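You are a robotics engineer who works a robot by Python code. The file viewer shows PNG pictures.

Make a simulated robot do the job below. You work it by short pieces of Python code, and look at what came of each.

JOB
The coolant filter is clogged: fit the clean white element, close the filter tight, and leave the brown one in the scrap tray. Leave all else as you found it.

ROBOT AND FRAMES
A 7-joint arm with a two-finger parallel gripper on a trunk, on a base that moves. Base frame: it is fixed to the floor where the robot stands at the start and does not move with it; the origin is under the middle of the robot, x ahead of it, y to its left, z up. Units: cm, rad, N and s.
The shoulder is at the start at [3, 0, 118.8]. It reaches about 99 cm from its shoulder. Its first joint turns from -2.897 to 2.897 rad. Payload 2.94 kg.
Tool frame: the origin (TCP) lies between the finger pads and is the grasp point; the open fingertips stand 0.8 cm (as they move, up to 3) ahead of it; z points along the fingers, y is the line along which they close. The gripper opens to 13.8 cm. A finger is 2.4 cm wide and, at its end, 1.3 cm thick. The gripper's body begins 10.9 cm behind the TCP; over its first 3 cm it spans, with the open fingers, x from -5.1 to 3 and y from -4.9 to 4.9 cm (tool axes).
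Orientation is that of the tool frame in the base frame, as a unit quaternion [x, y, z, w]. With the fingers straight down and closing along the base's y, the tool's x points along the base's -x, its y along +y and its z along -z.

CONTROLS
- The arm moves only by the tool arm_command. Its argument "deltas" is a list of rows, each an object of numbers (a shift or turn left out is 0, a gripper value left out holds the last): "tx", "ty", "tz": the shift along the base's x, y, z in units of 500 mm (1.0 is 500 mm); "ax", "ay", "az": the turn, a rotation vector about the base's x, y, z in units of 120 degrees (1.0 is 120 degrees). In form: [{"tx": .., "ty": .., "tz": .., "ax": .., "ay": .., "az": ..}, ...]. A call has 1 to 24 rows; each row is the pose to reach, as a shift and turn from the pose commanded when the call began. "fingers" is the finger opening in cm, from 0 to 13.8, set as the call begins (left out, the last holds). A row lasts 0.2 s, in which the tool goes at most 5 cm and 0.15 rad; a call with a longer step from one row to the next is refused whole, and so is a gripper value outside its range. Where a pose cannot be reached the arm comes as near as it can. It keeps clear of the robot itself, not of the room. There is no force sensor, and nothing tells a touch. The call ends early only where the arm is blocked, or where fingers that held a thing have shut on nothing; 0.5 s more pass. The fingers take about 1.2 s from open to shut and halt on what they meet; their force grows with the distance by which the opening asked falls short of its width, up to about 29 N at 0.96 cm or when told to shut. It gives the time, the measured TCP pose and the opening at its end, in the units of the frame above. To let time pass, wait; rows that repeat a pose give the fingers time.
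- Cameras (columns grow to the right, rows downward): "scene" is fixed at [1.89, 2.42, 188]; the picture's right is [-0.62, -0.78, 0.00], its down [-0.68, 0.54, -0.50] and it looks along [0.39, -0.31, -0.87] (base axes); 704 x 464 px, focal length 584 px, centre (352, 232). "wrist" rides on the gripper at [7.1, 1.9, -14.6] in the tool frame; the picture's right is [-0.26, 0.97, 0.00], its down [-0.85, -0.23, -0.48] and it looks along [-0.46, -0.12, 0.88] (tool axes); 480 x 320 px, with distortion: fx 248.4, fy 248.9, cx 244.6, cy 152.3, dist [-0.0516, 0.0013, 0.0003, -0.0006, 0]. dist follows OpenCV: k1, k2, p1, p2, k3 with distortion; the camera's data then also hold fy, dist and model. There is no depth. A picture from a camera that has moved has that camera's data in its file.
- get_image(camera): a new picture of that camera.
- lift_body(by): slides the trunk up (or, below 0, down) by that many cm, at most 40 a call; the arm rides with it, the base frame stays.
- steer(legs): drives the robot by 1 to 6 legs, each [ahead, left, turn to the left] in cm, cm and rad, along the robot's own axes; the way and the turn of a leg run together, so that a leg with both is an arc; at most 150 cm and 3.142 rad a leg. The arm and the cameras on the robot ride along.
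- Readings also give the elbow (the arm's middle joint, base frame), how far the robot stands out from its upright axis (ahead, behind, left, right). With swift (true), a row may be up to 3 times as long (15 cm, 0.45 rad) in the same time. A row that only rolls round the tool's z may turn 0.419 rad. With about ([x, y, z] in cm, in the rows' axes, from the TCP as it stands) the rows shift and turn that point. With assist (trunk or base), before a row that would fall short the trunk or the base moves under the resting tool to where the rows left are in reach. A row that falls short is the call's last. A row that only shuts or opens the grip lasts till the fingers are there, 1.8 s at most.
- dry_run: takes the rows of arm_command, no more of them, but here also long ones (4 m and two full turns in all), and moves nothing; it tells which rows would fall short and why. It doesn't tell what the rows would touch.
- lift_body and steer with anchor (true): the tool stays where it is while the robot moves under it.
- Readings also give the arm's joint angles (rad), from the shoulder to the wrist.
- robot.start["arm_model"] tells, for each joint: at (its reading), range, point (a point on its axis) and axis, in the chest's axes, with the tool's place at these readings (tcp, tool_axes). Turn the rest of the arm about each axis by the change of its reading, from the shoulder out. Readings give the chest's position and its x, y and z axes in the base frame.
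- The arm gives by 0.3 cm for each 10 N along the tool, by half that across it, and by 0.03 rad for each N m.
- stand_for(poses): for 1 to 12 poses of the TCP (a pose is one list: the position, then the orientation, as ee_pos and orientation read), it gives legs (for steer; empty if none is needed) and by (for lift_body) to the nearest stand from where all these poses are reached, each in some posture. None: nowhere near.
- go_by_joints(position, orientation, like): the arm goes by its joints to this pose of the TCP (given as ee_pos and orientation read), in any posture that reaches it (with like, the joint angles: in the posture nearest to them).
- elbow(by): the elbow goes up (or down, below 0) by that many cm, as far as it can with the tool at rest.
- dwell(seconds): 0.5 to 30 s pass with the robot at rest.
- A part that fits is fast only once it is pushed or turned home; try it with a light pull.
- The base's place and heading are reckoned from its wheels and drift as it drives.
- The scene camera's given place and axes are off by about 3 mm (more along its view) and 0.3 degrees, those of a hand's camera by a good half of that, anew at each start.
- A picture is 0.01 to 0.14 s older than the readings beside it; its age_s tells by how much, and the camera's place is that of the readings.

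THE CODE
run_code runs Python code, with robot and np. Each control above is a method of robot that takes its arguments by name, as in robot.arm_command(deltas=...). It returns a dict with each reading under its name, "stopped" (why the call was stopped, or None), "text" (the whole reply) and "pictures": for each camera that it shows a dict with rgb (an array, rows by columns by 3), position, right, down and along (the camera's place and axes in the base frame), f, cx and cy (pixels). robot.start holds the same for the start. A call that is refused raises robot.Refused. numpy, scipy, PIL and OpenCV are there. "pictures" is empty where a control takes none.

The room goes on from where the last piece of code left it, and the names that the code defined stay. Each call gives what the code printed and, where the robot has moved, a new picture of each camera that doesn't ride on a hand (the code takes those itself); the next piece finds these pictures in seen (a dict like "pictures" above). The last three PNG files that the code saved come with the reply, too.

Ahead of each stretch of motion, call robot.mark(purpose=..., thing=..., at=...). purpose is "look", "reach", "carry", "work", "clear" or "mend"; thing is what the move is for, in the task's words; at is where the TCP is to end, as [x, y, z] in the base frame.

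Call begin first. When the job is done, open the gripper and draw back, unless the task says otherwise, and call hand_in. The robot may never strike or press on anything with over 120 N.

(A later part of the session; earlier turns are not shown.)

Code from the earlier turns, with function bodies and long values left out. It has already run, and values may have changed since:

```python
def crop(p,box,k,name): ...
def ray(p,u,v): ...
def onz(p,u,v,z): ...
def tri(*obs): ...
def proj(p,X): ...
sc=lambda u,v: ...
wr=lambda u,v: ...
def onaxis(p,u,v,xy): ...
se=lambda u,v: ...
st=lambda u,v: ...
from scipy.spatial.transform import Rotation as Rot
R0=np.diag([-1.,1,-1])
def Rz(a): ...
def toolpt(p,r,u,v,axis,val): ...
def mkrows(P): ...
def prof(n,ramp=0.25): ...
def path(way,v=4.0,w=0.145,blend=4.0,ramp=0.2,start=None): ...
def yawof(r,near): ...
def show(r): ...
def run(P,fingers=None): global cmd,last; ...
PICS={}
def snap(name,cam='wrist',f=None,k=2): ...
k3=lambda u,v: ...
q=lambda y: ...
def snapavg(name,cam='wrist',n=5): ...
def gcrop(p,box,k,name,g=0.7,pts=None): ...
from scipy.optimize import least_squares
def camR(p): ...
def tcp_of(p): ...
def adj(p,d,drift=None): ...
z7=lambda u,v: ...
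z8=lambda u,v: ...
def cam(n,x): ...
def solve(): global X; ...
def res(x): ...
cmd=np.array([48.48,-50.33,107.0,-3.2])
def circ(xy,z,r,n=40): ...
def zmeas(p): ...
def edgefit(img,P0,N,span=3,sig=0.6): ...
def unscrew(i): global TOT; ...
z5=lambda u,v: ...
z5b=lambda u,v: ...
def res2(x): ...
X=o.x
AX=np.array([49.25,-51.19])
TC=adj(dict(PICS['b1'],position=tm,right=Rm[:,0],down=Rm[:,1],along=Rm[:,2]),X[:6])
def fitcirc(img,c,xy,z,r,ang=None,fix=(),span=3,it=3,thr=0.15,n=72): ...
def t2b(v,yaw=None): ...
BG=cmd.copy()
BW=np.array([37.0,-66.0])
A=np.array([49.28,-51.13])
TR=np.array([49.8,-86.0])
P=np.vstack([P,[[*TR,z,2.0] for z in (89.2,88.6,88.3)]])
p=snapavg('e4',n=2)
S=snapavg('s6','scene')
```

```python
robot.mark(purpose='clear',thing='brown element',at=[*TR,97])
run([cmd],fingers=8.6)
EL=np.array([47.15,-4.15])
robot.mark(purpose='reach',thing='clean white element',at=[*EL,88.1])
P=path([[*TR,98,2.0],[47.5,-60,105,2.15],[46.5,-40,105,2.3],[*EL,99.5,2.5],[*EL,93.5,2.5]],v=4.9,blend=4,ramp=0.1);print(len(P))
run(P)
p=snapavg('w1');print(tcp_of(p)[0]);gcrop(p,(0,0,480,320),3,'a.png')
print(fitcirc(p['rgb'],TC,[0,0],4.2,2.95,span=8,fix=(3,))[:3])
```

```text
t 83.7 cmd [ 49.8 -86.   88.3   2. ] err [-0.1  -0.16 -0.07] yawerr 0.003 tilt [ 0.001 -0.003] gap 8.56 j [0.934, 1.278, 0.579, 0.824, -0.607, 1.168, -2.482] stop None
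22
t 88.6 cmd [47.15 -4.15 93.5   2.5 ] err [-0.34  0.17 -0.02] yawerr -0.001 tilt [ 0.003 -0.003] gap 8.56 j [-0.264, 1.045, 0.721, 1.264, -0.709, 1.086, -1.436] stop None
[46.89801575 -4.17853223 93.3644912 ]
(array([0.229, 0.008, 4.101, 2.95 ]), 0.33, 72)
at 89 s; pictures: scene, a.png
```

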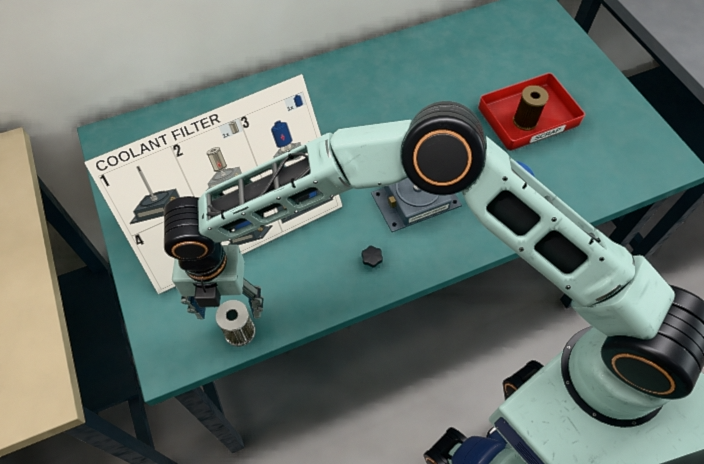

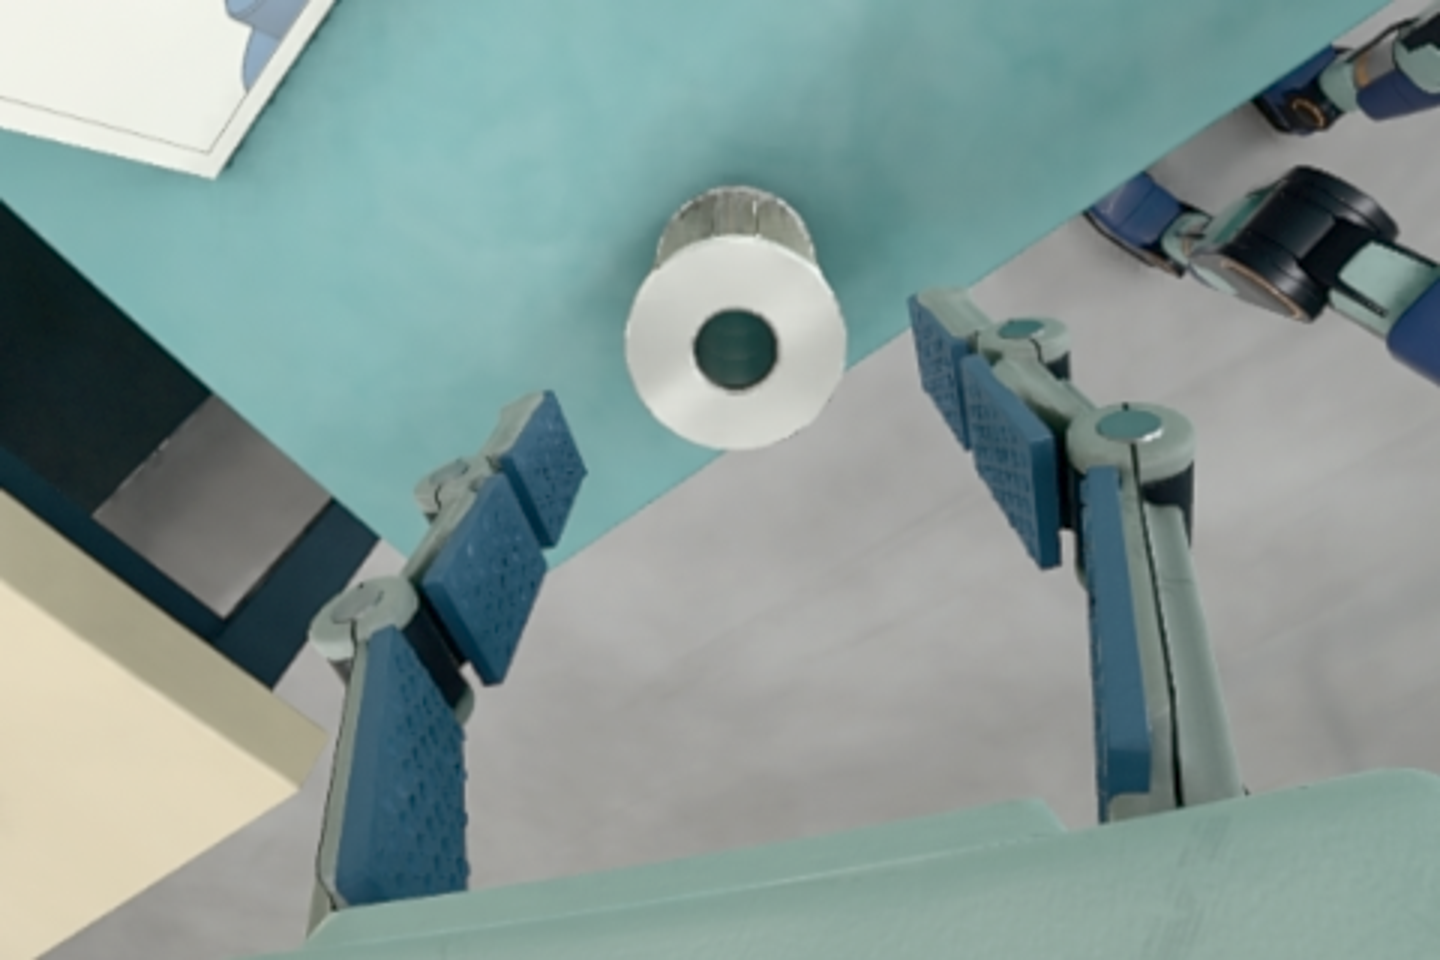

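```python
E2=EL+t2b([0.12,0])[:2]
run(path([[*E2,88.1,2.5]],v=2,ramp=0.3))
run([cmd],fingers=4.5)
p=snapavg('w2');print(tcp_of(p)[0]);gcrop(p,(120,0,380,240),4,'a.png')
for n in ('e2','w2'):
    im=PICS[n]['rgb'];f=fitcirc(im,TC,[0.1,0],-1.3,2.95,span=5,fix=(3,));print(n,f[:3],fitcirc(im,TC,f[0][:2],-1.4,1.1,span=3,fix=(2,))[:3],fitcirc(im,TC,f[0][:2],7.7,2.95,span=3,fix=(2,3),ang=[(-60,85)])[:3])
```

```text
t 89.7 cmd [47.246 -4.222 88.1    2.5  ] err [-0.21  0.01 -0.1 ] yawerr -0.001 tilt [ 0.001 -0.003] gap 8.56 j [-0.281, 1.124, 0.679, 1.26, -0.74, 1.004, -1.428] stop None
t 90.7 cmd [47.246 -4.222 88.1    2.5  ] err [-0.22  0.01 -0.05] yawerr -0.001 tilt [ 0.004 -0.001] gap 5.58 j [-0.279, 1.124, 0.679, 1.262, -0.74, 1.002, -1.426] stop None
[47.09914831 -4.32569814 88.07828762]
e2 (array([ 0.146,  0.028, -1.381,  2.95 ]), 0.34, 62) (array([ 0.115,  0.013, -1.4  ,  1.143]), 0.22, 54) (array([-0.031,  0.057,  7.7  ,  2.95 ]), 0.31, 17)
w2 (array([ 0.018,  0.044, -1.373,  2.95 ]), 0.4, 64) (array([ 0.02 ,  0.006, -1.4  ,  1.134]), 0.18, 62) (array([-0.212,  0.051,  7.7  ,  2.95 ]), 0.26, 28)
at 91 s; pictures: scene, a.png
```

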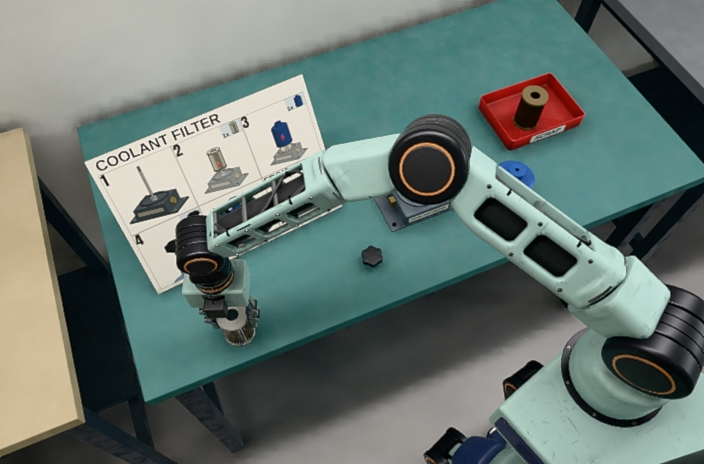

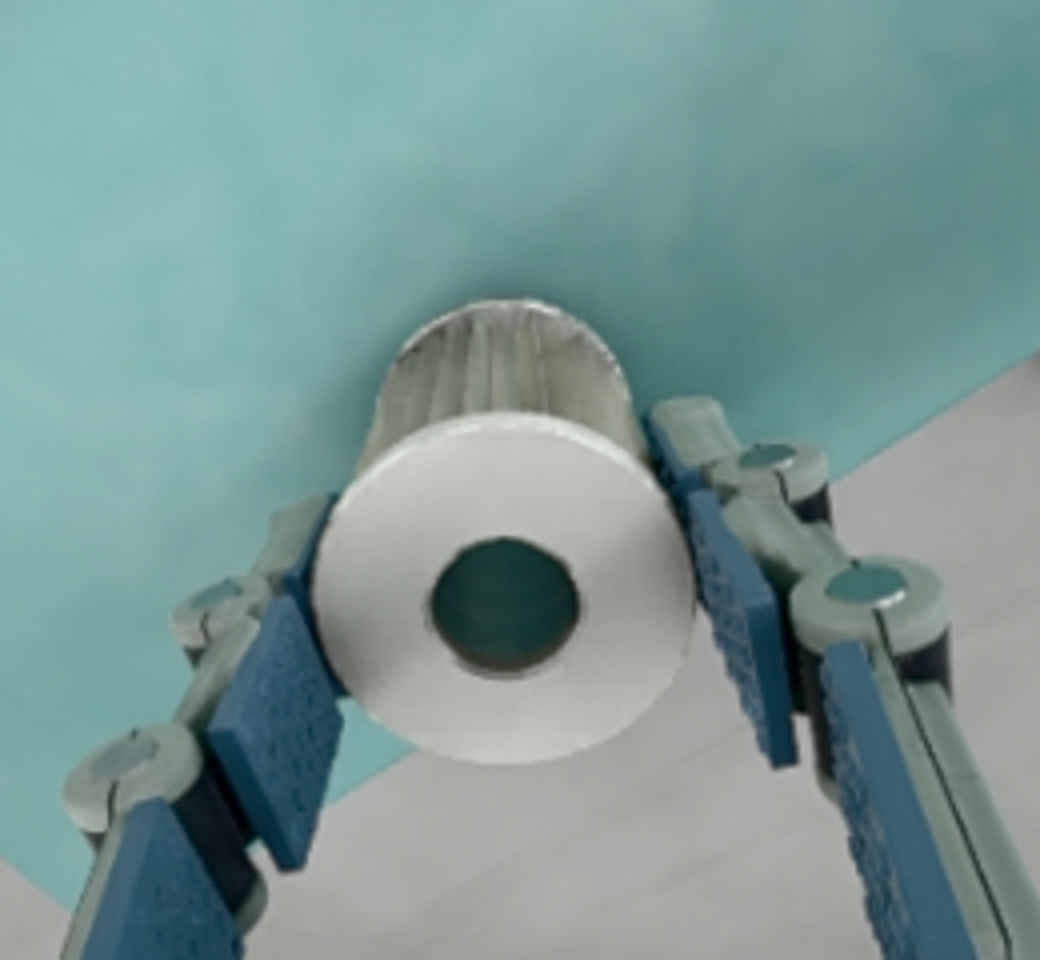

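```python
A2=np.array([49.35,-51.17])
robot.mark(purpose='carry',thing='clean white element onto the filter',at=[*A2,92.6])
P=path([[*E2,96,2.5],[47,-28,109.5,2.5],[*A2,110,2.5],[*A2,107.3,2.5]],v=4.3,blend=4,ramp=0.2);print(len(P),P[-6:].round(1))
run(P)
p=snapavg('w3');print(tcp_of(p)[0]);gcrop(p,(120,0,380,240),4,'a.png')
im=p['rgb'];f=fitcirc(im,TC,[0.1,0],-1.3,2.95,span=5,fix=(3,));print(f[:3],fitcirc(im,TC,f[0][:2],7.7,2.95,span=3,fix=(2,3),ang=[(-60,85)])[:3])
S=snapavg('s7','scene');cs=cam('s7',X);gcrop(S,(370,70,480,235),7,'c.png',pts=np.vstack([proj(cs,circ(AX,z,r)) for z,r in [(99.4,2.95),(108.4,2.95)]]))
```

```text
17 [[ 48.  -37.7 109.7   2.5]
 [ 48.4 -41.8 109.8   2.5]
 [ 48.8 -45.8 109.9   2.5]
 [ 49.2 -49.4 109.8   2.5]
 [ 49.4 -51.2 108.5   2.5]
 [ 49.4 -51.2 107.3   2.5]]
t 94.5 cmd [ 49.35 -51.17 107.3    2.5 ] err [-0.19 -0.05  0.06] yawerr -0.001 tilt [ 0.003 -0.003] gap 5.58 j [0.803, 0.63, 0.878, 1.625, -0.525, 1.134, -2.29] stop None
[ 49.15114265 -51.16372955 107.11898255]
(array([ 0.03 ,  0.056, -1.402,  2.95 ]), 0.36, 65) (array([-0.282,  0.049,  7.7  ,  2.95 ]), 0.37, 21)
at 95 s; pictures: scene, a.png, c.png
```

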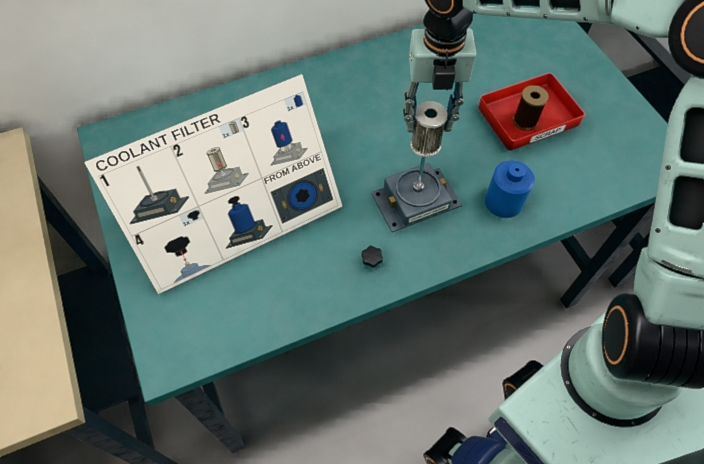

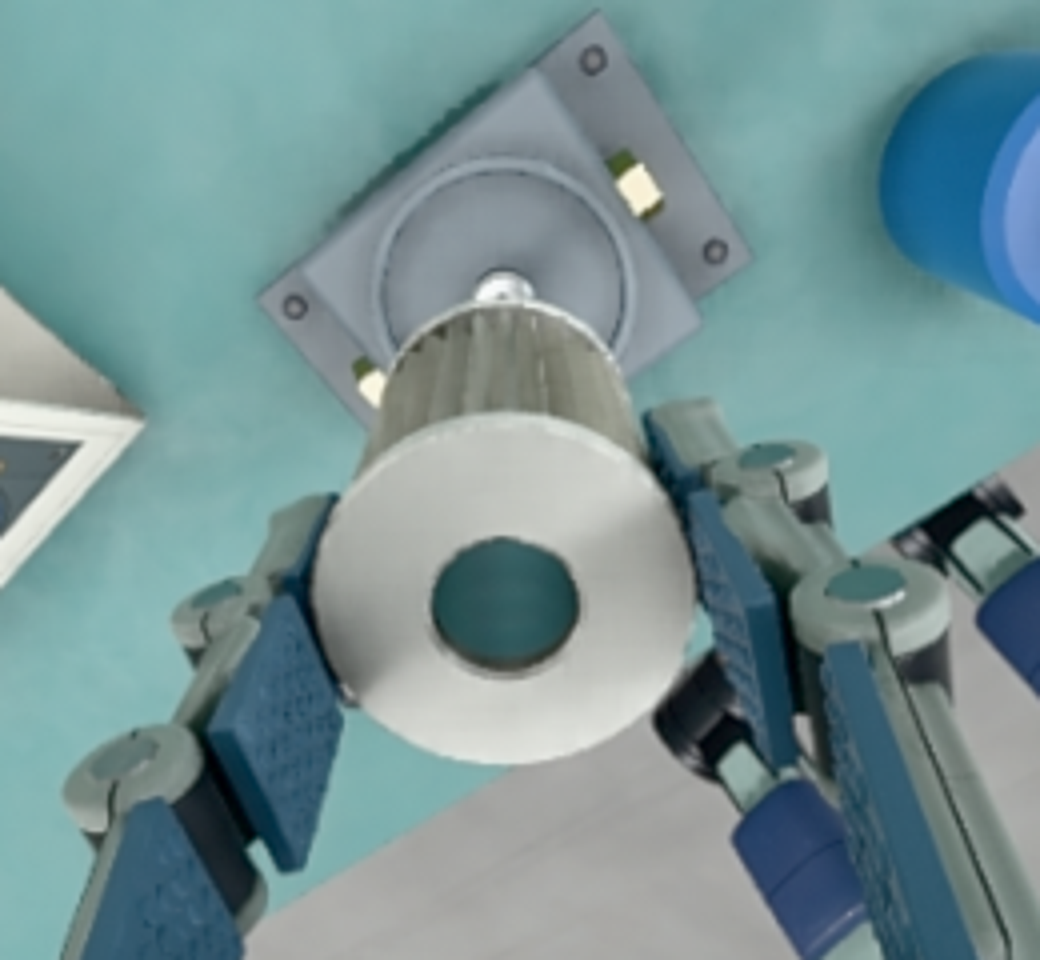

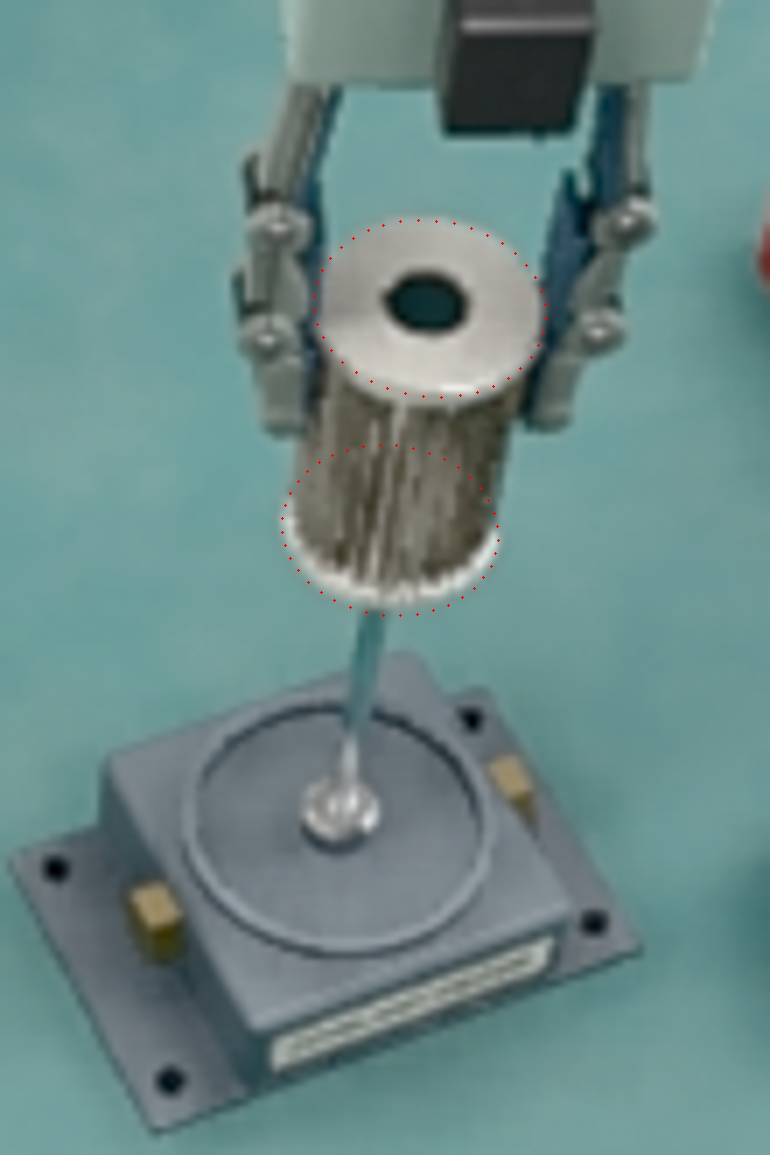

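```python
A2=np.array([49.39,-51.19])
run([[*A2,z,2.5] for z in (106.8,106,104.8,103,100.8,98.6,96.9,95.7)])
p=snapavg('w4');print(tcp_of(p)[0]);gcrop(p,(120,0,380,240),4,'a.png')
for n,zr in (('e1',7.2),('e2',7.2),('e3',10.2),('w4',10.2)):
    im=PICS[n]['rgb'];print(n,'ring',fitcirc(im,TC,[0,0],zr,4.4,span=3,fix=(2,),ang=[(-80,110)])[:3],'foot',fitcirc(im,TC,[0,0],7.7,2.9,span=3,fix=(2,3),ang=[(-60,85)],n=144)[:3])
```

```text
t 96.5 cmd [ 49.39 -51.19  95.7    2.5 ] err [-0.07 -0.05  0.01] yawerr -0.001 tilt [ 0.001 -0.003] gap 5.58 j [0.735, 0.798, 0.77, 1.71, -0.681, 0.916, -2.18] stop None
[ 49.28455392 -51.1670281   95.8182192 ]
e1 ring (array([-0.  , -0.09,  7.2 ,  4.45]), 0.04, 38) foot (array([-0.156, -0.174,  7.7  ,  2.9  ]), 0.13, 57)
e2 ring (array([-0.038, -0.07 ,  7.2  ,  4.462]), 0.05, 37) foot (array([-0.172, -0.107,  7.7  ,  2.9  ]), 0.2, 56)
e3 ring (array([-0.043, -0.048, 10.2  ,  4.427]), 0.07, 38) foot (array([-0.144, -0.084,  7.7  ,  2.9  ]), 0.18, 58)
w4 ring (array([-0.151,  0.111, 10.2  ,  4.412]), 0.07, 38) foot (array([-0.156,  0.096,  7.7  ,  2.9  ]), 0.36, 56)
at 96 s; pictures: scene, a.png
```

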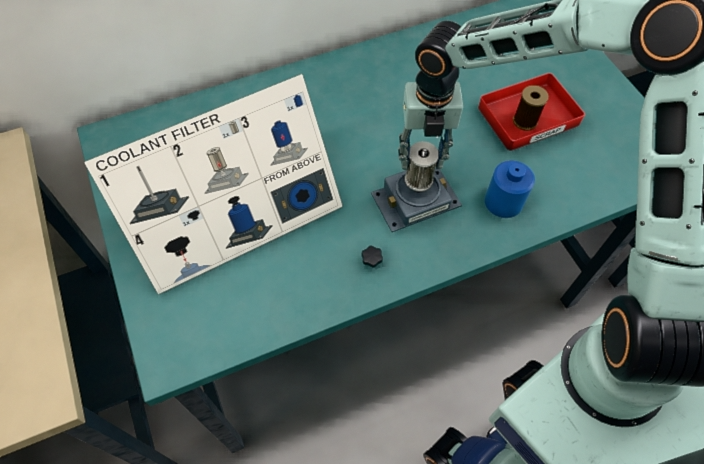

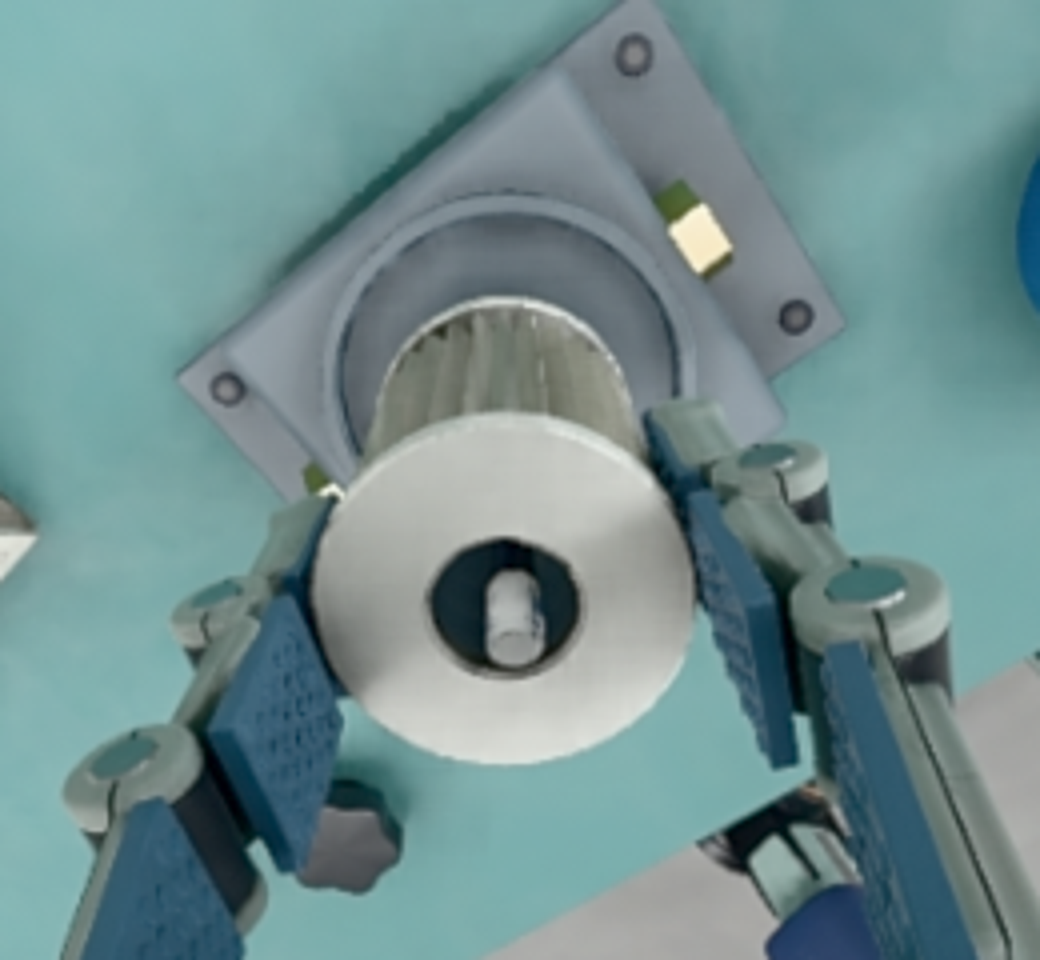

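```python
A3=A2+t2b([0,0.1])[:2]
run([[*A3,z,2.5] for z in (95.2,94.5,93.9,93.4,93.0,92.65,92.35)])
p=snapavg('w5');print(tcp_of(p)[0],zmeas(p));gcrop(p,(120,0,380,240),4,'a.png')
print(fitcirc(p['rgb'],TC,[0.1,0],-1.3,2.95,span=5,fix=(3,))[:3])
S=snapavg('s8','scene');gcrop(S,(385,135,465,215),11,'b.png')
```

```text
t 98.1 cmd [ 49.33 -51.27  92.35   2.5 ] err [-0.11 -0.01  0.14] yawerr -0.001 tilt [ 0.004 -0.001] gap 5.58 j [0.71, 0.85, 0.728, 1.717, -0.721, 0.859, -2.155] stop None
[ 49.35947627 -51.38043118  92.55669035] 92.52334517724572
(array([ 0.026,  0.046, -1.373,  2.95 ]), 0.38, 62)
at 98 s; pictures: scene, a.png, b.png
```

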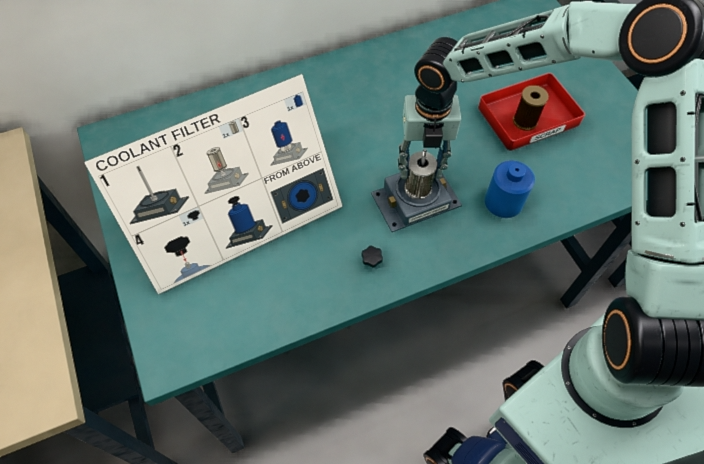

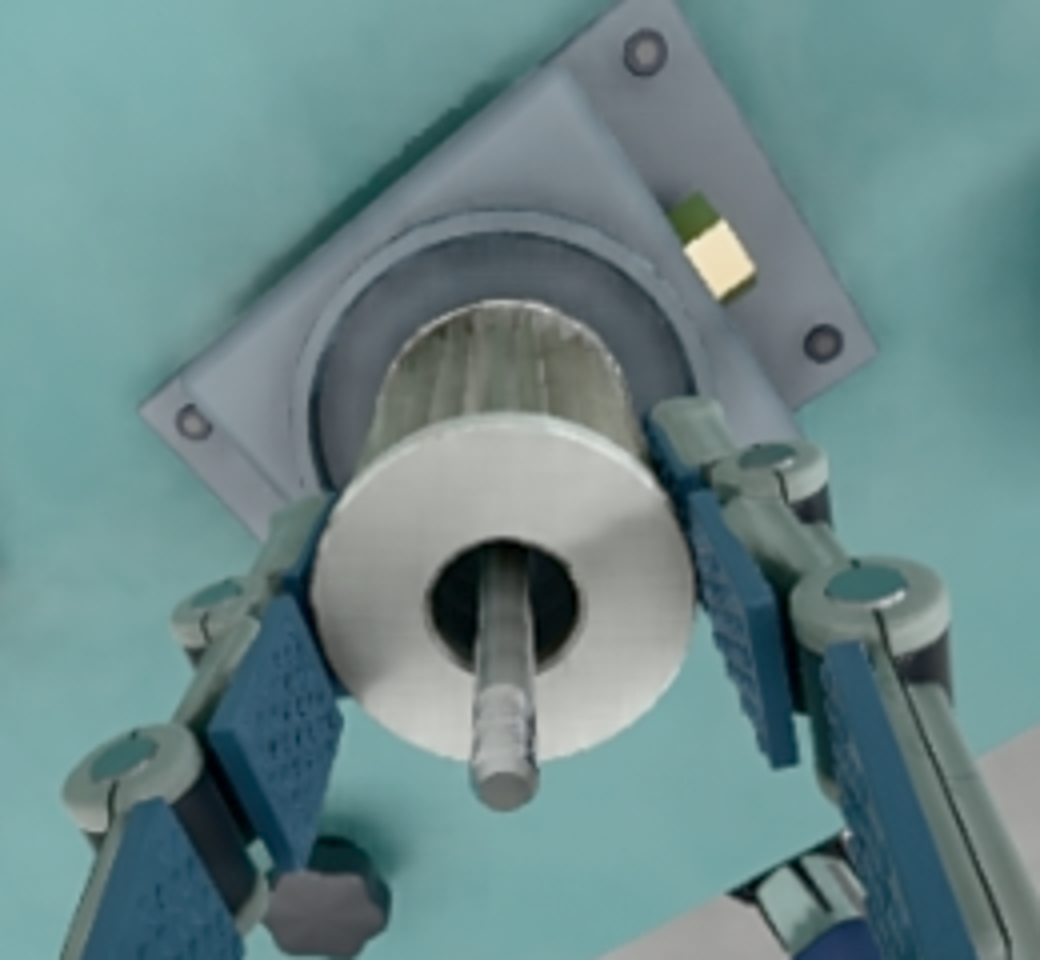

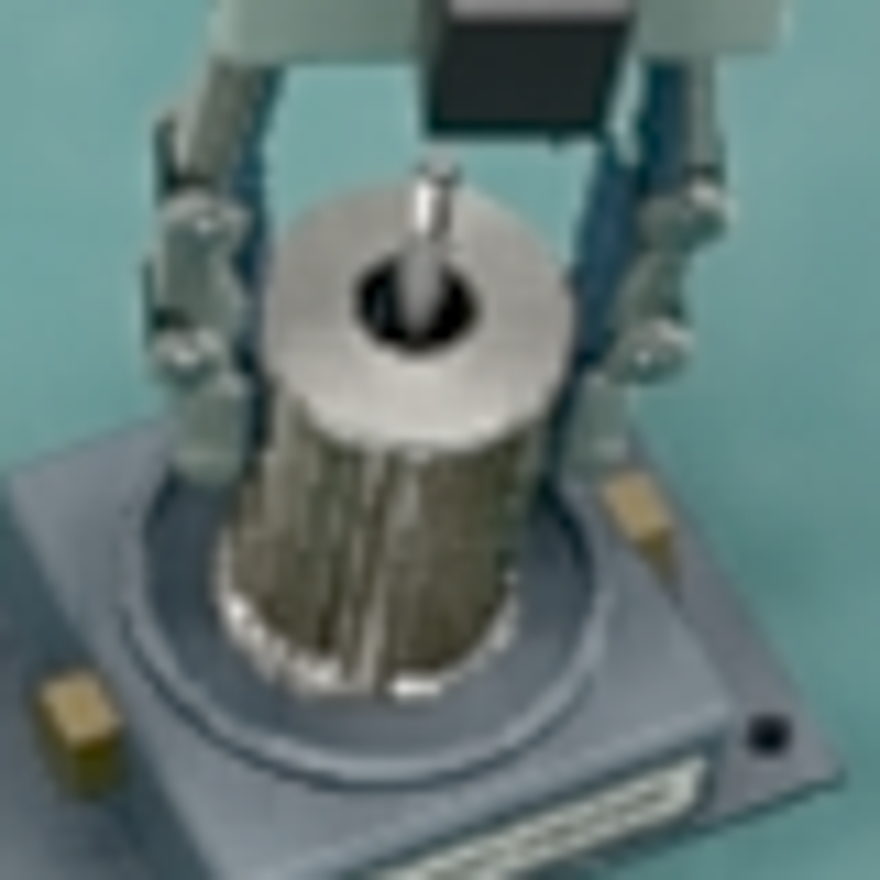

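```python
robot.mark(purpose='clear',thing='clean white element',at=[*A3,102])
run([cmd],fingers=8.0)
robot.mark(purpose='reach',thing='blue bowl of the coolant filter',at=[*BW,88.15])
P=path([[*A3,105,2.5],[*BW,101,2.25],[*BW,88.15,2.25]],v=3.5,blend=4.0,ramp=0.25)
run(P,fingers=11)
p=snapavg('b6');print(tcp_of(p)[0]);gcrop(p,(120,0,380,240),4,'a.png')
f=fitcirc(p['rgb'],TC,[0,0],-2,4.2,span=4,fix=(3,));print(f[:3])
S=snapavg('s9','scene');gcrop(S,(385,135,465,215),11,'b.png');print(fitcirc(S['rgb'],cs,AX,93.6,2.9,fix=(0,))[:3])
```

```text
t 98.9 cmd [ 49.33 -51.27  92.35   2.5 ] err [-0.04 -0.07 -0.1 ] yawerr -0.001 tilt [ 0.006 -0.002] gap 8.04 j [0.709, 0.853, 0.724, 1.717, -0.724, 0.853, -2.155] stop None
t 102.4 cmd [ 37.   -66.    88.15   2.25] err [-0.01 -0.21 -0.07] yawerr 0.003 tilt [-0.001 -0.002] gap 11.0 j [1.049, 0.792, 0.6, 1.946, -0.747, 0.637, -2.21] stop None
[ 36.86360755 -66.04207049  88.17453428]
(array([-0.058, -0.06 , -1.903,  4.2  ]), 0.1, 72)
(array([ 49.25 , -51.214,  93.742,   2.981]), 0.17, 72)
at 102 s; pictures: scene, a.png, b.png
```

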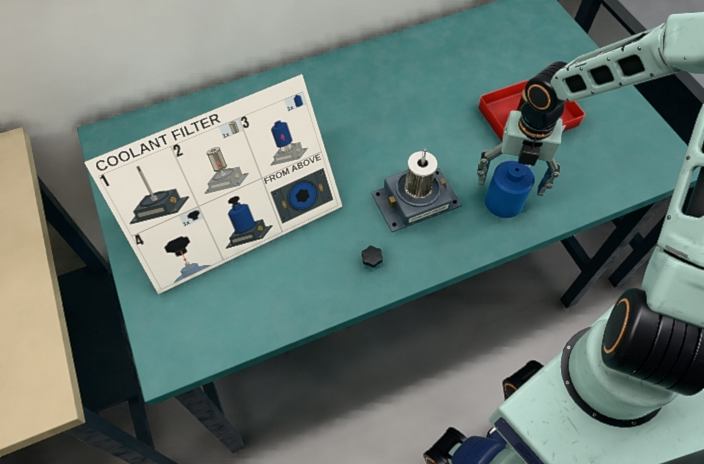

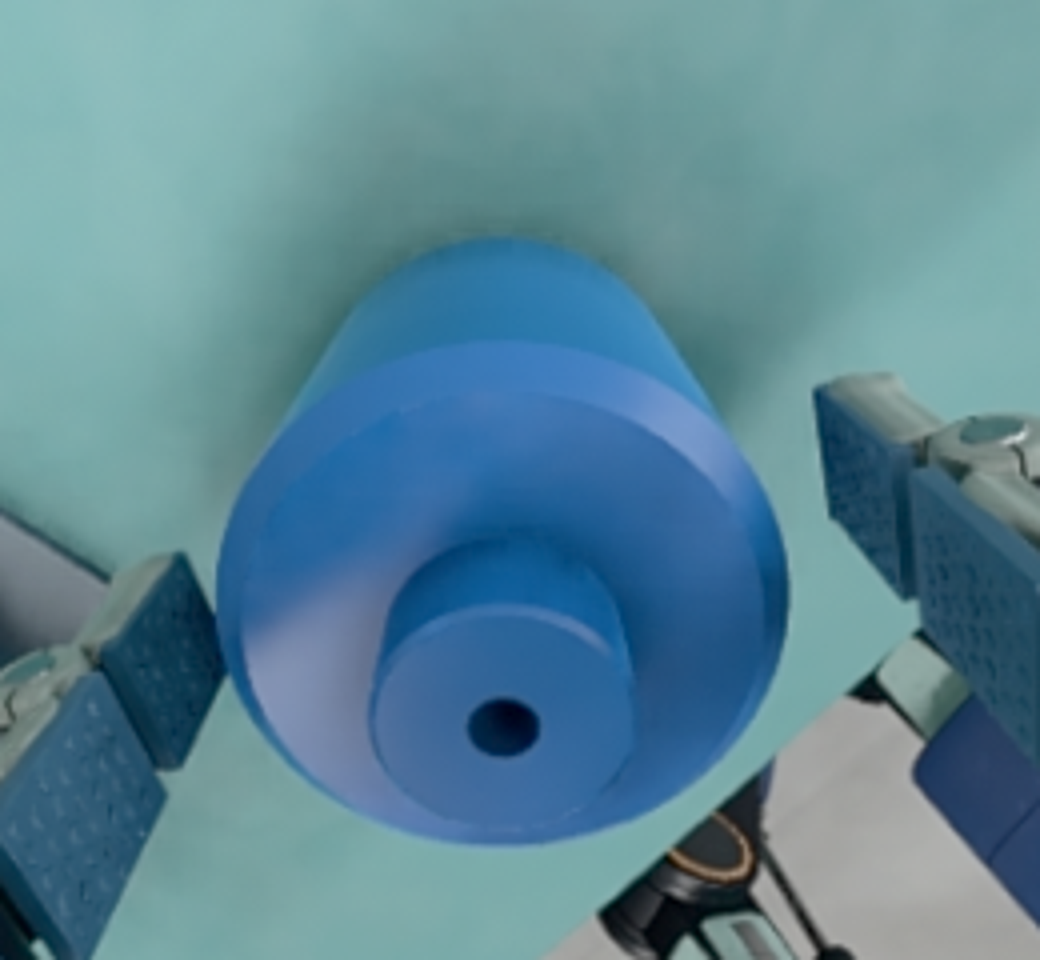

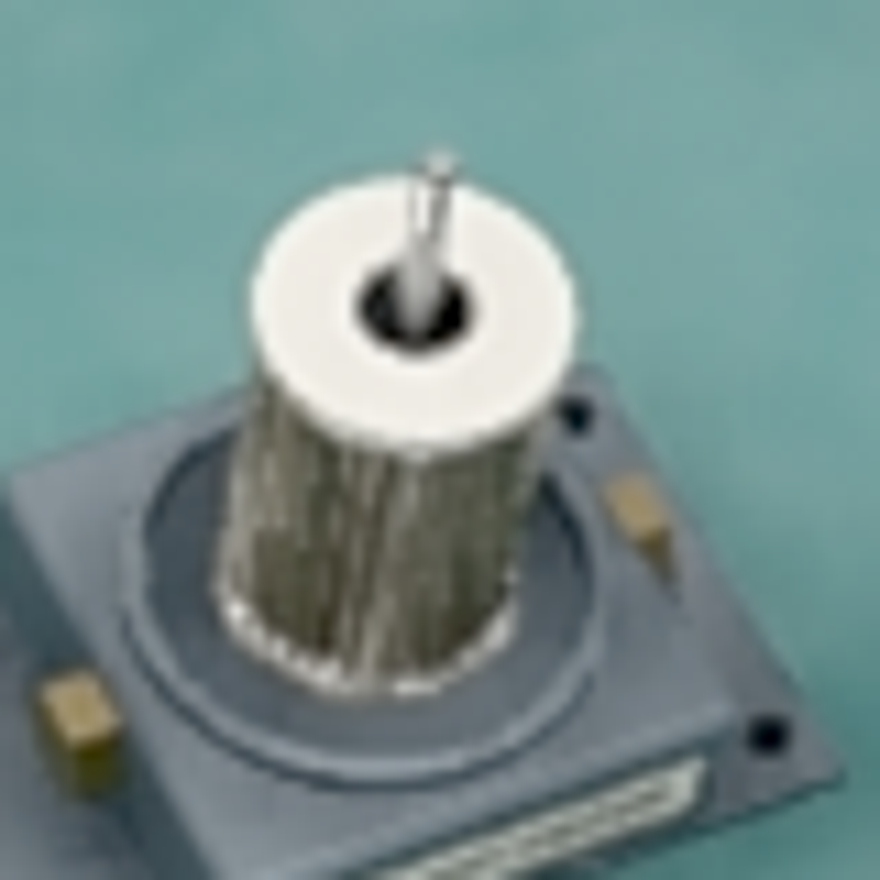

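```python
tgt=cmd.copy();tgt[:2]+=t2b([-0.035,-0.07])[:2]
run([tgt]*4,fingers=6.8)
robot.mark(purpose='carry',thing='blue bowl back onto the filter',at=[*BG[:2],92.7])
B=np.array([49.30,-51.15])
P=path([[*tgt[:2],104,2.3],[41,-61,110,2.4],[*B,110.5,2.5],[*B,106.8,2.5]],v=3.8,blend=4,ramp=0.22);print(P.round(1))
run(P)
p=snapavg('b7');print(tcp_of(p)[0]);gcrop(p,(120,0,380,240),4,'a.png')
for n in('b2','b3','b7'):
    im=PICS[n]['rgb'];print(n,fitcirc(im,TC,[0,0],-2,4.2,span=4,fix=(3,))[:3],fitcirc(im,TC,[0,0],7.7,4.2,span=3,fix=(2,3),ang=[(-35,65)],n=144)[:3])
S=snapavg('s10','scene');gcrop(S,(370,70,480,235),7,'c.png',pts=np.vstack([proj(cs,circ(AX,z,r)) for z,r in [(84.8+14.1,4.2),(94.5+14.1,4.2)]]))
```

```text
t 103.7 cmd [ 37.032 -65.929  88.15    2.25 ] err [-0.17 -0.25  0.1 ] yawerr 0.003 tilt [-0.001 -0.002] gap 8.37 j [1.047, 0.791, 0.6, 1.946, -0.747, 0.637, -2.208] stop None
[[ 37.  -65.9  89.3   2.3]
 [ 37.  -65.9  91.7   2.3]
 [ 37.  -65.9  95.3   2.3]
 [ 37.  -65.9  98.9   2.3]
 [ 37.2 -65.7 102.4   2.3]
 [ 38.2 -64.5 105.6   2.3]
 [ 39.8 -62.5 108.1   2.4]
 [ 41.8 -60.  109.7   2.4]
 [ 44.1 -57.3 110.2   2.4]
 [ 46.4 -54.6 110.3   2.5]
 [ 48.7 -51.9 110.    2.5]
 [ 49.3 -51.2 108.    2.5]
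 [ 49.3 -51.2 106.8   2.5]]
t 106.8 cmd [ 49.3  -51.15 106.8    2.5 ] err [-0.22 -0.05 -0.06] yawerr 0.003 tilt [ 0.004 -0.001] gap 8.37 j [0.803, 0.639, 0.876, 1.632, -0.536, 1.124, -2.286] stop None
[ 49.24377196 -51.33816466 106.66592814]
b2 (array([-0.024,  0.012, -1.947,  4.2  ]), 0.16, 63) (array([ 0.053, -0.016,  7.7  ,  4.2  ]), 0.25, 40)
b3 (array([-0.001,  0.02 , -1.958,  4.2  ]), 0.12, 64) (array([-0.107, -0.02 ,  7.7  ,  4.2  ]), 0.08, 39)
b7 (array([-0.02 ,  0.02 , -1.886,  4.2  ]), 0.21, 63) (array([-0.077, -0.012,  7.7  ,  4.2  ]), 0.14, 39)
at 107 s; pictures: scene, a.png, c.png
```

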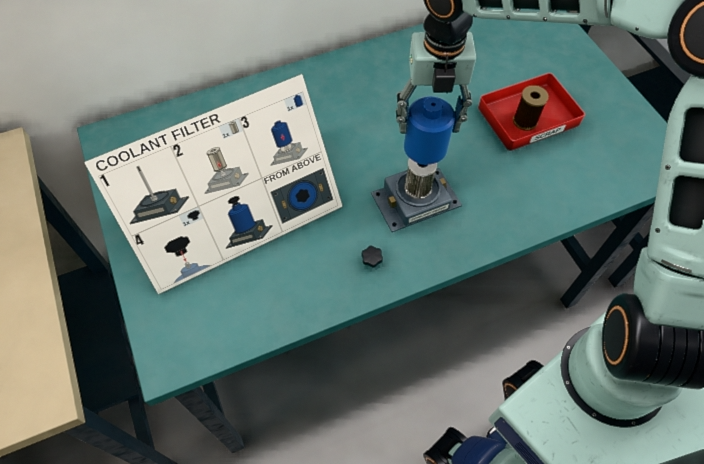

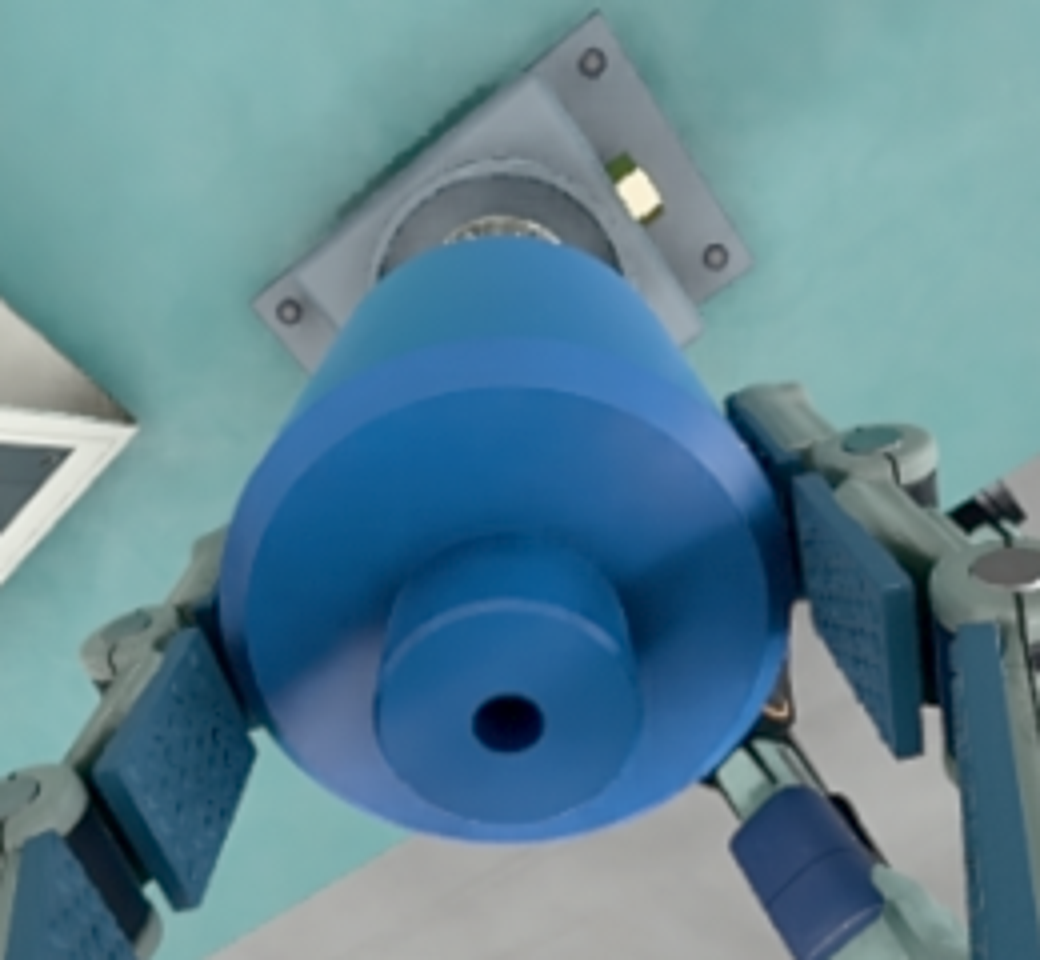

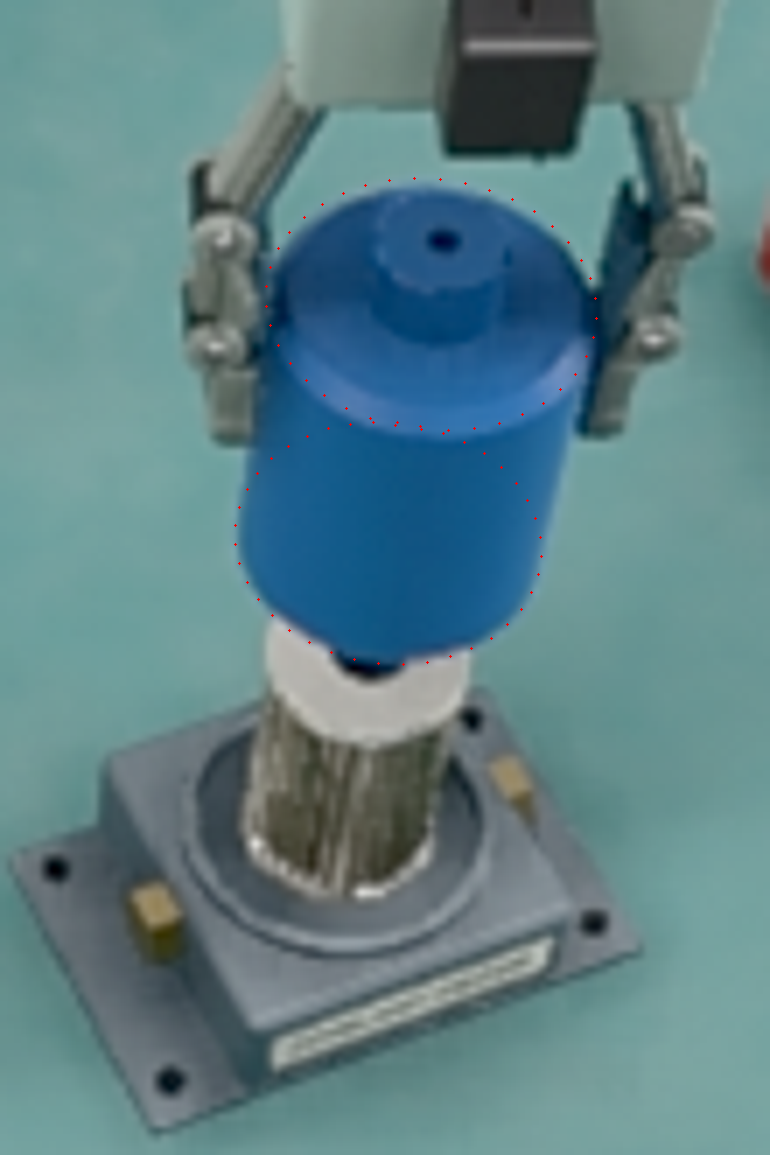

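```python
B=np.array([49.32,-51.12])
run([[*B,z,2.5] for z in (106.2,105,103.4,101.7,100,98.6,97.7,97.3)])
p=snapavg('b8');print(tcp_of(p)[0]);gcrop(p,(120,0,380,240),4,'a.png')
def boltpose(n):
    p=PICS[n];c=p['cmd'];R=Rz(c[3])@R0;t=c[:3]+[-.07,-.05,-.07];M=[];U=[]
    for k in [(1,1),(1,-1),(-1,1),(-1,-1)]:
        off=Rz(X[17])@[k[0]*X[18],k[1]*X[19],0];Xt=R.T@(np.array([*AX,81.1])+off-t);uv=proj(TC,Xt)[0]
        if uv[1]<6 or uv[1]>115: continue
        try: f=fitcirc(p['rgb'],TC,Xt[:2],Xt[2],0.53,fix=(2,),span=1.5,n=24,it=1);f=fitcirc(p['rgb'],TC,f[0][:2],Xt[2],0.53,fix=(2,),span=1.2,n=24,it=1)
        except Exception as e: continue
        if f[2]<14 or f[1]>.3: continue
        M.append(R.T@off);U.append(proj(TC,f[0][:3])[0])
    M=np.array(M);U=np.array(U)
    o=least_squares(lambda v:(proj(TC,v[:3]+M@Rz(v[3]).T)-U).ravel(),[0,0,t[2]-81.1,0])
    return o.x.round(3),len(M),round(abs(o.fun).max(),2)
for n in ['b1','b2','e1','e2','e3','w4','w5','b3','b7','b8','k4','k7','k10','k12','u41']:
    v=boltpose(n);p=PICS[n];R=tcp_of(p)[1];R2=Rot.from_quat(p['r']['orientation']).as_matrix()
    print(n,v,'z',round(zmeas(p)-v[0][2],2),'up in tool',((R[2,:2]+R2[2,:2])/2).round(4),'meas',((tcp_of(p)[0]+p['r']['ee_pos'])/2).round(2))
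S=snapavg('s11','scene');gcrop(S,(370,90,480,235),7,'c.png')
```

```text
t 108.7 cmd [ 49.32 -51.12  97.3    2.5 ] err [-0.04  0.02 -0.17] yawerr 0.003 tilt [ 0.004 -0.001] gap 8.37 j [0.747, 0.778, 0.791, 1.709, -0.668, 0.941, -2.19] stop None
[ 49.24020724 -51.03712696  97.15135498]
b1 (array([-0.085, -0.14 , 11.227,  0.005]), 3, np.float64(0.12)) z 81.32 up in tool [0.0025 0.0047] meas [ 49.14 -51.32  92.55]
b2 (array([-0.084, -0.056, 11.285,  0.006]), 3, np.float64(0.13)) z 81.36 up in tool [0.0041 0.005 ] meas [ 49.21 -51.21  92.64]
e1 (array([ 0.079, -0.095, 11.289, -0.001]), 3, np.float64(0.14)) z 81.33 up in tool [0.0009 0.0037] meas [ 49.13 -51.19  92.62]
e2 (array([ 0.054, -0.064, 11.268, -0.   ]), 3, np.float64(0.1)) z 81.32 up in tool [0.0019 0.0017] meas [ 49.15 -51.2   92.59]
e3 (array([-0.005, -0.051, 14.385, -0.   ]), 3, np.float64(0.04)) z 81.17 up in tool [0.001  0.0025] meas [ 49.08 -51.22  95.56]
w4 (array([-0.154,  0.117, 14.511,  0.   ]), 3, np.float64(0.06)) z 81.25 up in tool [0.0035 0.0005] meas [ 49.3  -51.2   95.76]
w5 (array([-0.12 , -0.023, 11.261, -0.   ]), 3, np.float64(0.07)) z 81.26 up in tool [ 0.0044 -0.0012] meas [ 49.29 -51.33  92.52]
numpy/_core/fromnumeric.py:3860: RuntimeWarning: Mean of empty slice.
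  return _methods._mean(a, axis=axis, dtype=dtype,
numpy/_core/_methods.py:144: RuntimeWarning: invalid value encountered in scalar divide
  ret = ret.dtype.type(ret / rcount)
b3 (array([-0.098,  0.08 , 28.471,  0.006]), 3, np.float64(0.1)) z 81.22 up in tool [0.0025 0.0037] meas [ 49.34 -51.05 109.69]
b7 (array([-0.142, -0.092, 25.453,  0.004]), 3, np.float64(0.04)) z 81.25 up in tool [ 0.0035 -0.0004] meas [ 49.16 -51.27 106.7 ]
b8 (array([-0.038,  0.15 , 15.942,  0.003]), 3, np.float64(0.06)) z 81.2 up in tool [ 0.0039 -0.0006] meas [ 49.26 -51.07  97.14]
k4 (array([-0.049,  0.033, 19.406,  0.002]), 3, np.float64(0.06)) z 81.27 up in tool [-0.0024 -0.0018] meas [ 49.28 -51.18 100.67]
k7 (array([-0.095,  0.   , 19.55 ,  0.006]), 2, np.float64(0.0)) z 81.18 up in tool [ 0.0002 -0.0006] meas [ 49.32 -51.22 100.73]
k10 (array([-0.075, -0.035, 19.681, -0.001]), 3, np.float64(0.06)) z 81.22 up in tool [0.0018 0.0025] meas [ 49.15 -51.22 100.9 ]
k12 (array([ 0.055, -0.021, 19.836, -0.002]), 3, np.float64(0.02)) z 81.18 up in tool [-0.0022  0.0003] meas [ 49.18 -51.15 101.01]
u41 (array([-0.024, -0.033, 20.227,  0.007]), 3, np.float64(0.03)) z 81.21 up in tool [ 0.0006 -0.0012] meas [ 49.24 -51.23 101.44]
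at 109 s; pictures: scene, a.png, c.png
```

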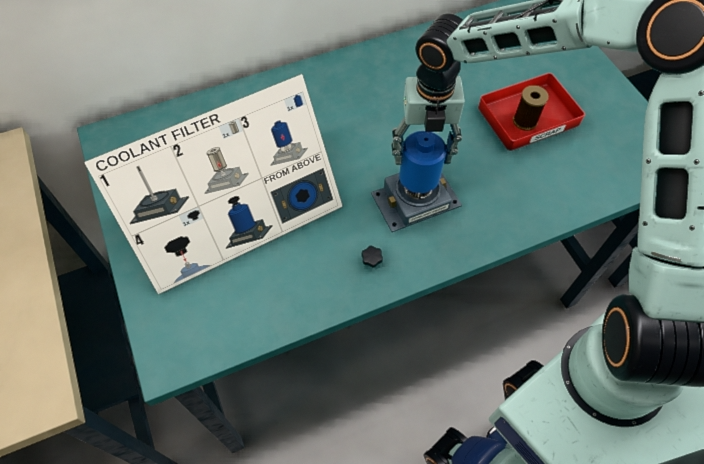

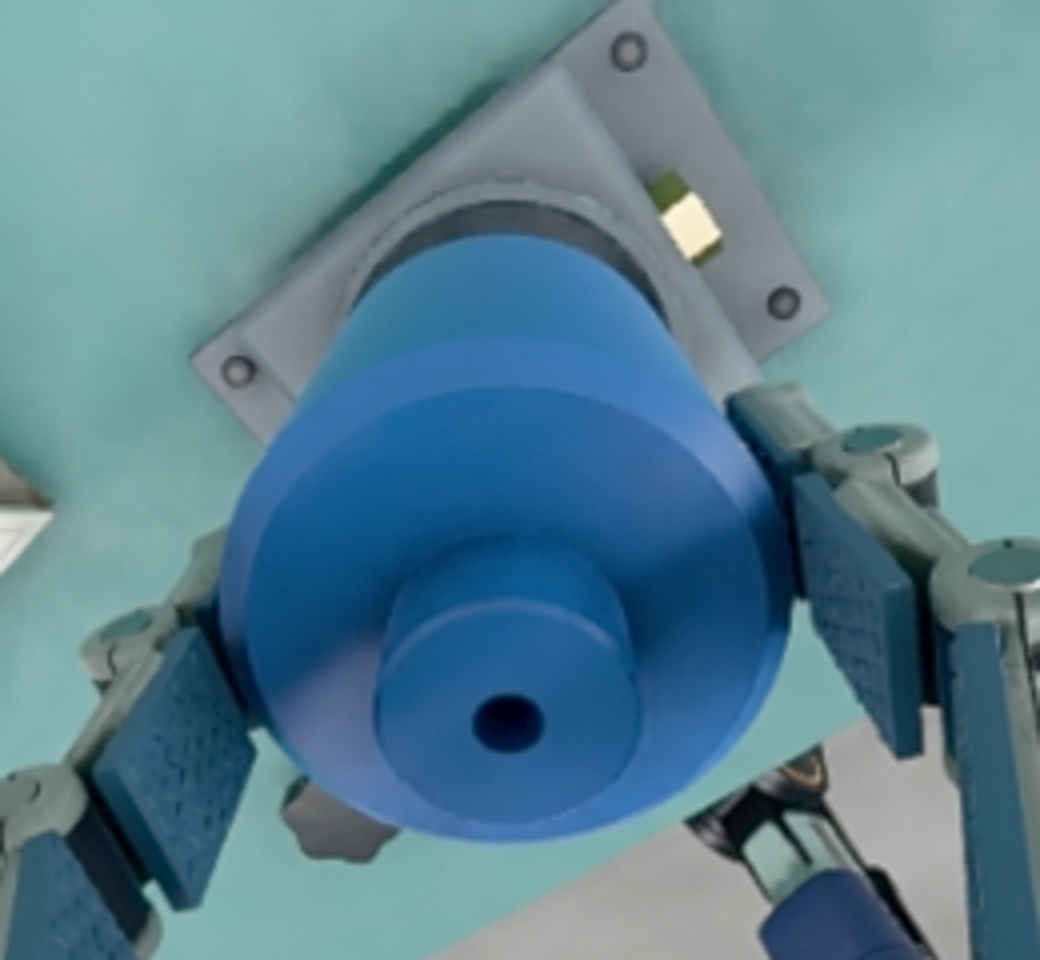

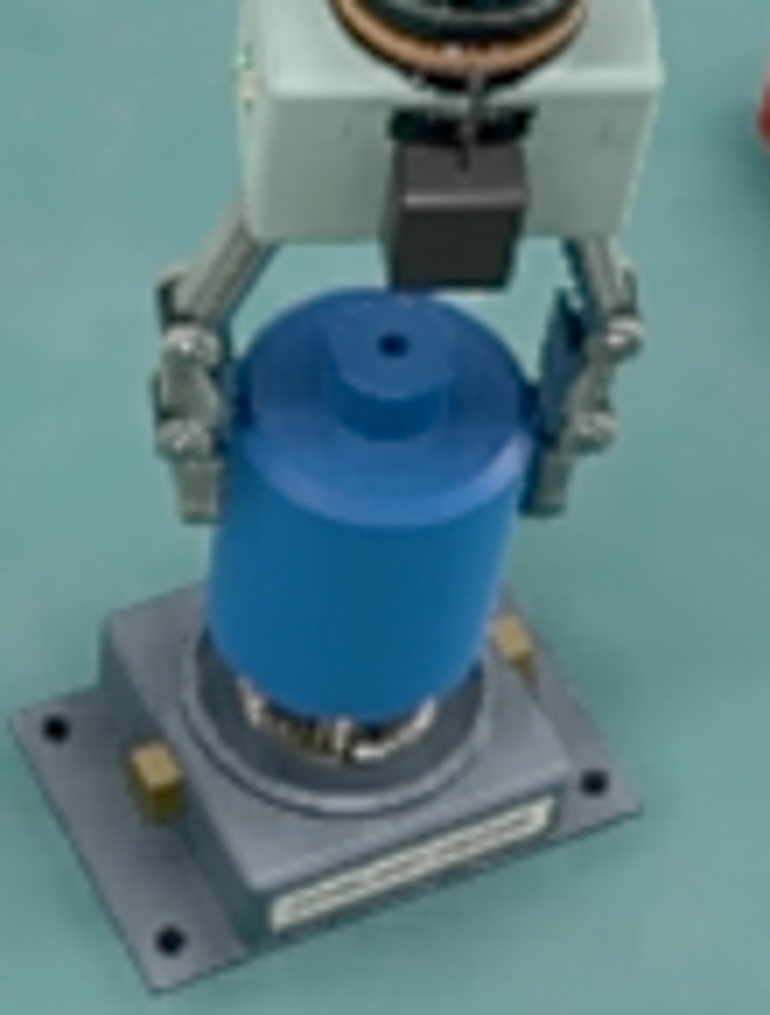

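```python
import warnings; warnings.filterwarnings('ignore')
def rep(n):
    v=boltpose(n);p=PICS[n];R=tcp_of(p)[1];R2=Rot.from_quat(p['r']['orientation']).as_matrix()
    print(n,v,'tcp z by bolts',round(81.23+v[0][2],2),'up',((R[2,:2]+R2[2,:2])/2).round(4),'meas',((tcp_of(p)[0]+p['r']['ee_pos'])/2).round(2))
B=np.array([49.27,-51.24])
run([[*B,z,2.5] for z in (97.1,96.85,96.6)])
p=snapavg('b9');rep('b9')
```

```text
t 109.7 cmd [ 49.27 -51.24  96.6    2.5 ] err [ 0.04  0.03 -0.12] yawerr 0.003 tilt [ 0.004 -0.001] gap 8.37 j [0.744, 0.789, 0.782, 1.709, -0.675, 0.93, -2.189] stop None
b9 (array([-0.143,  0.02 , 15.256,  0.003]), 3, np.float64(0.05)) tcp z by bolts 96.49 up [0.0033 0.0004] meas [ 49.33 -51.26  96.48]
at 110 s; pictures: scene
```

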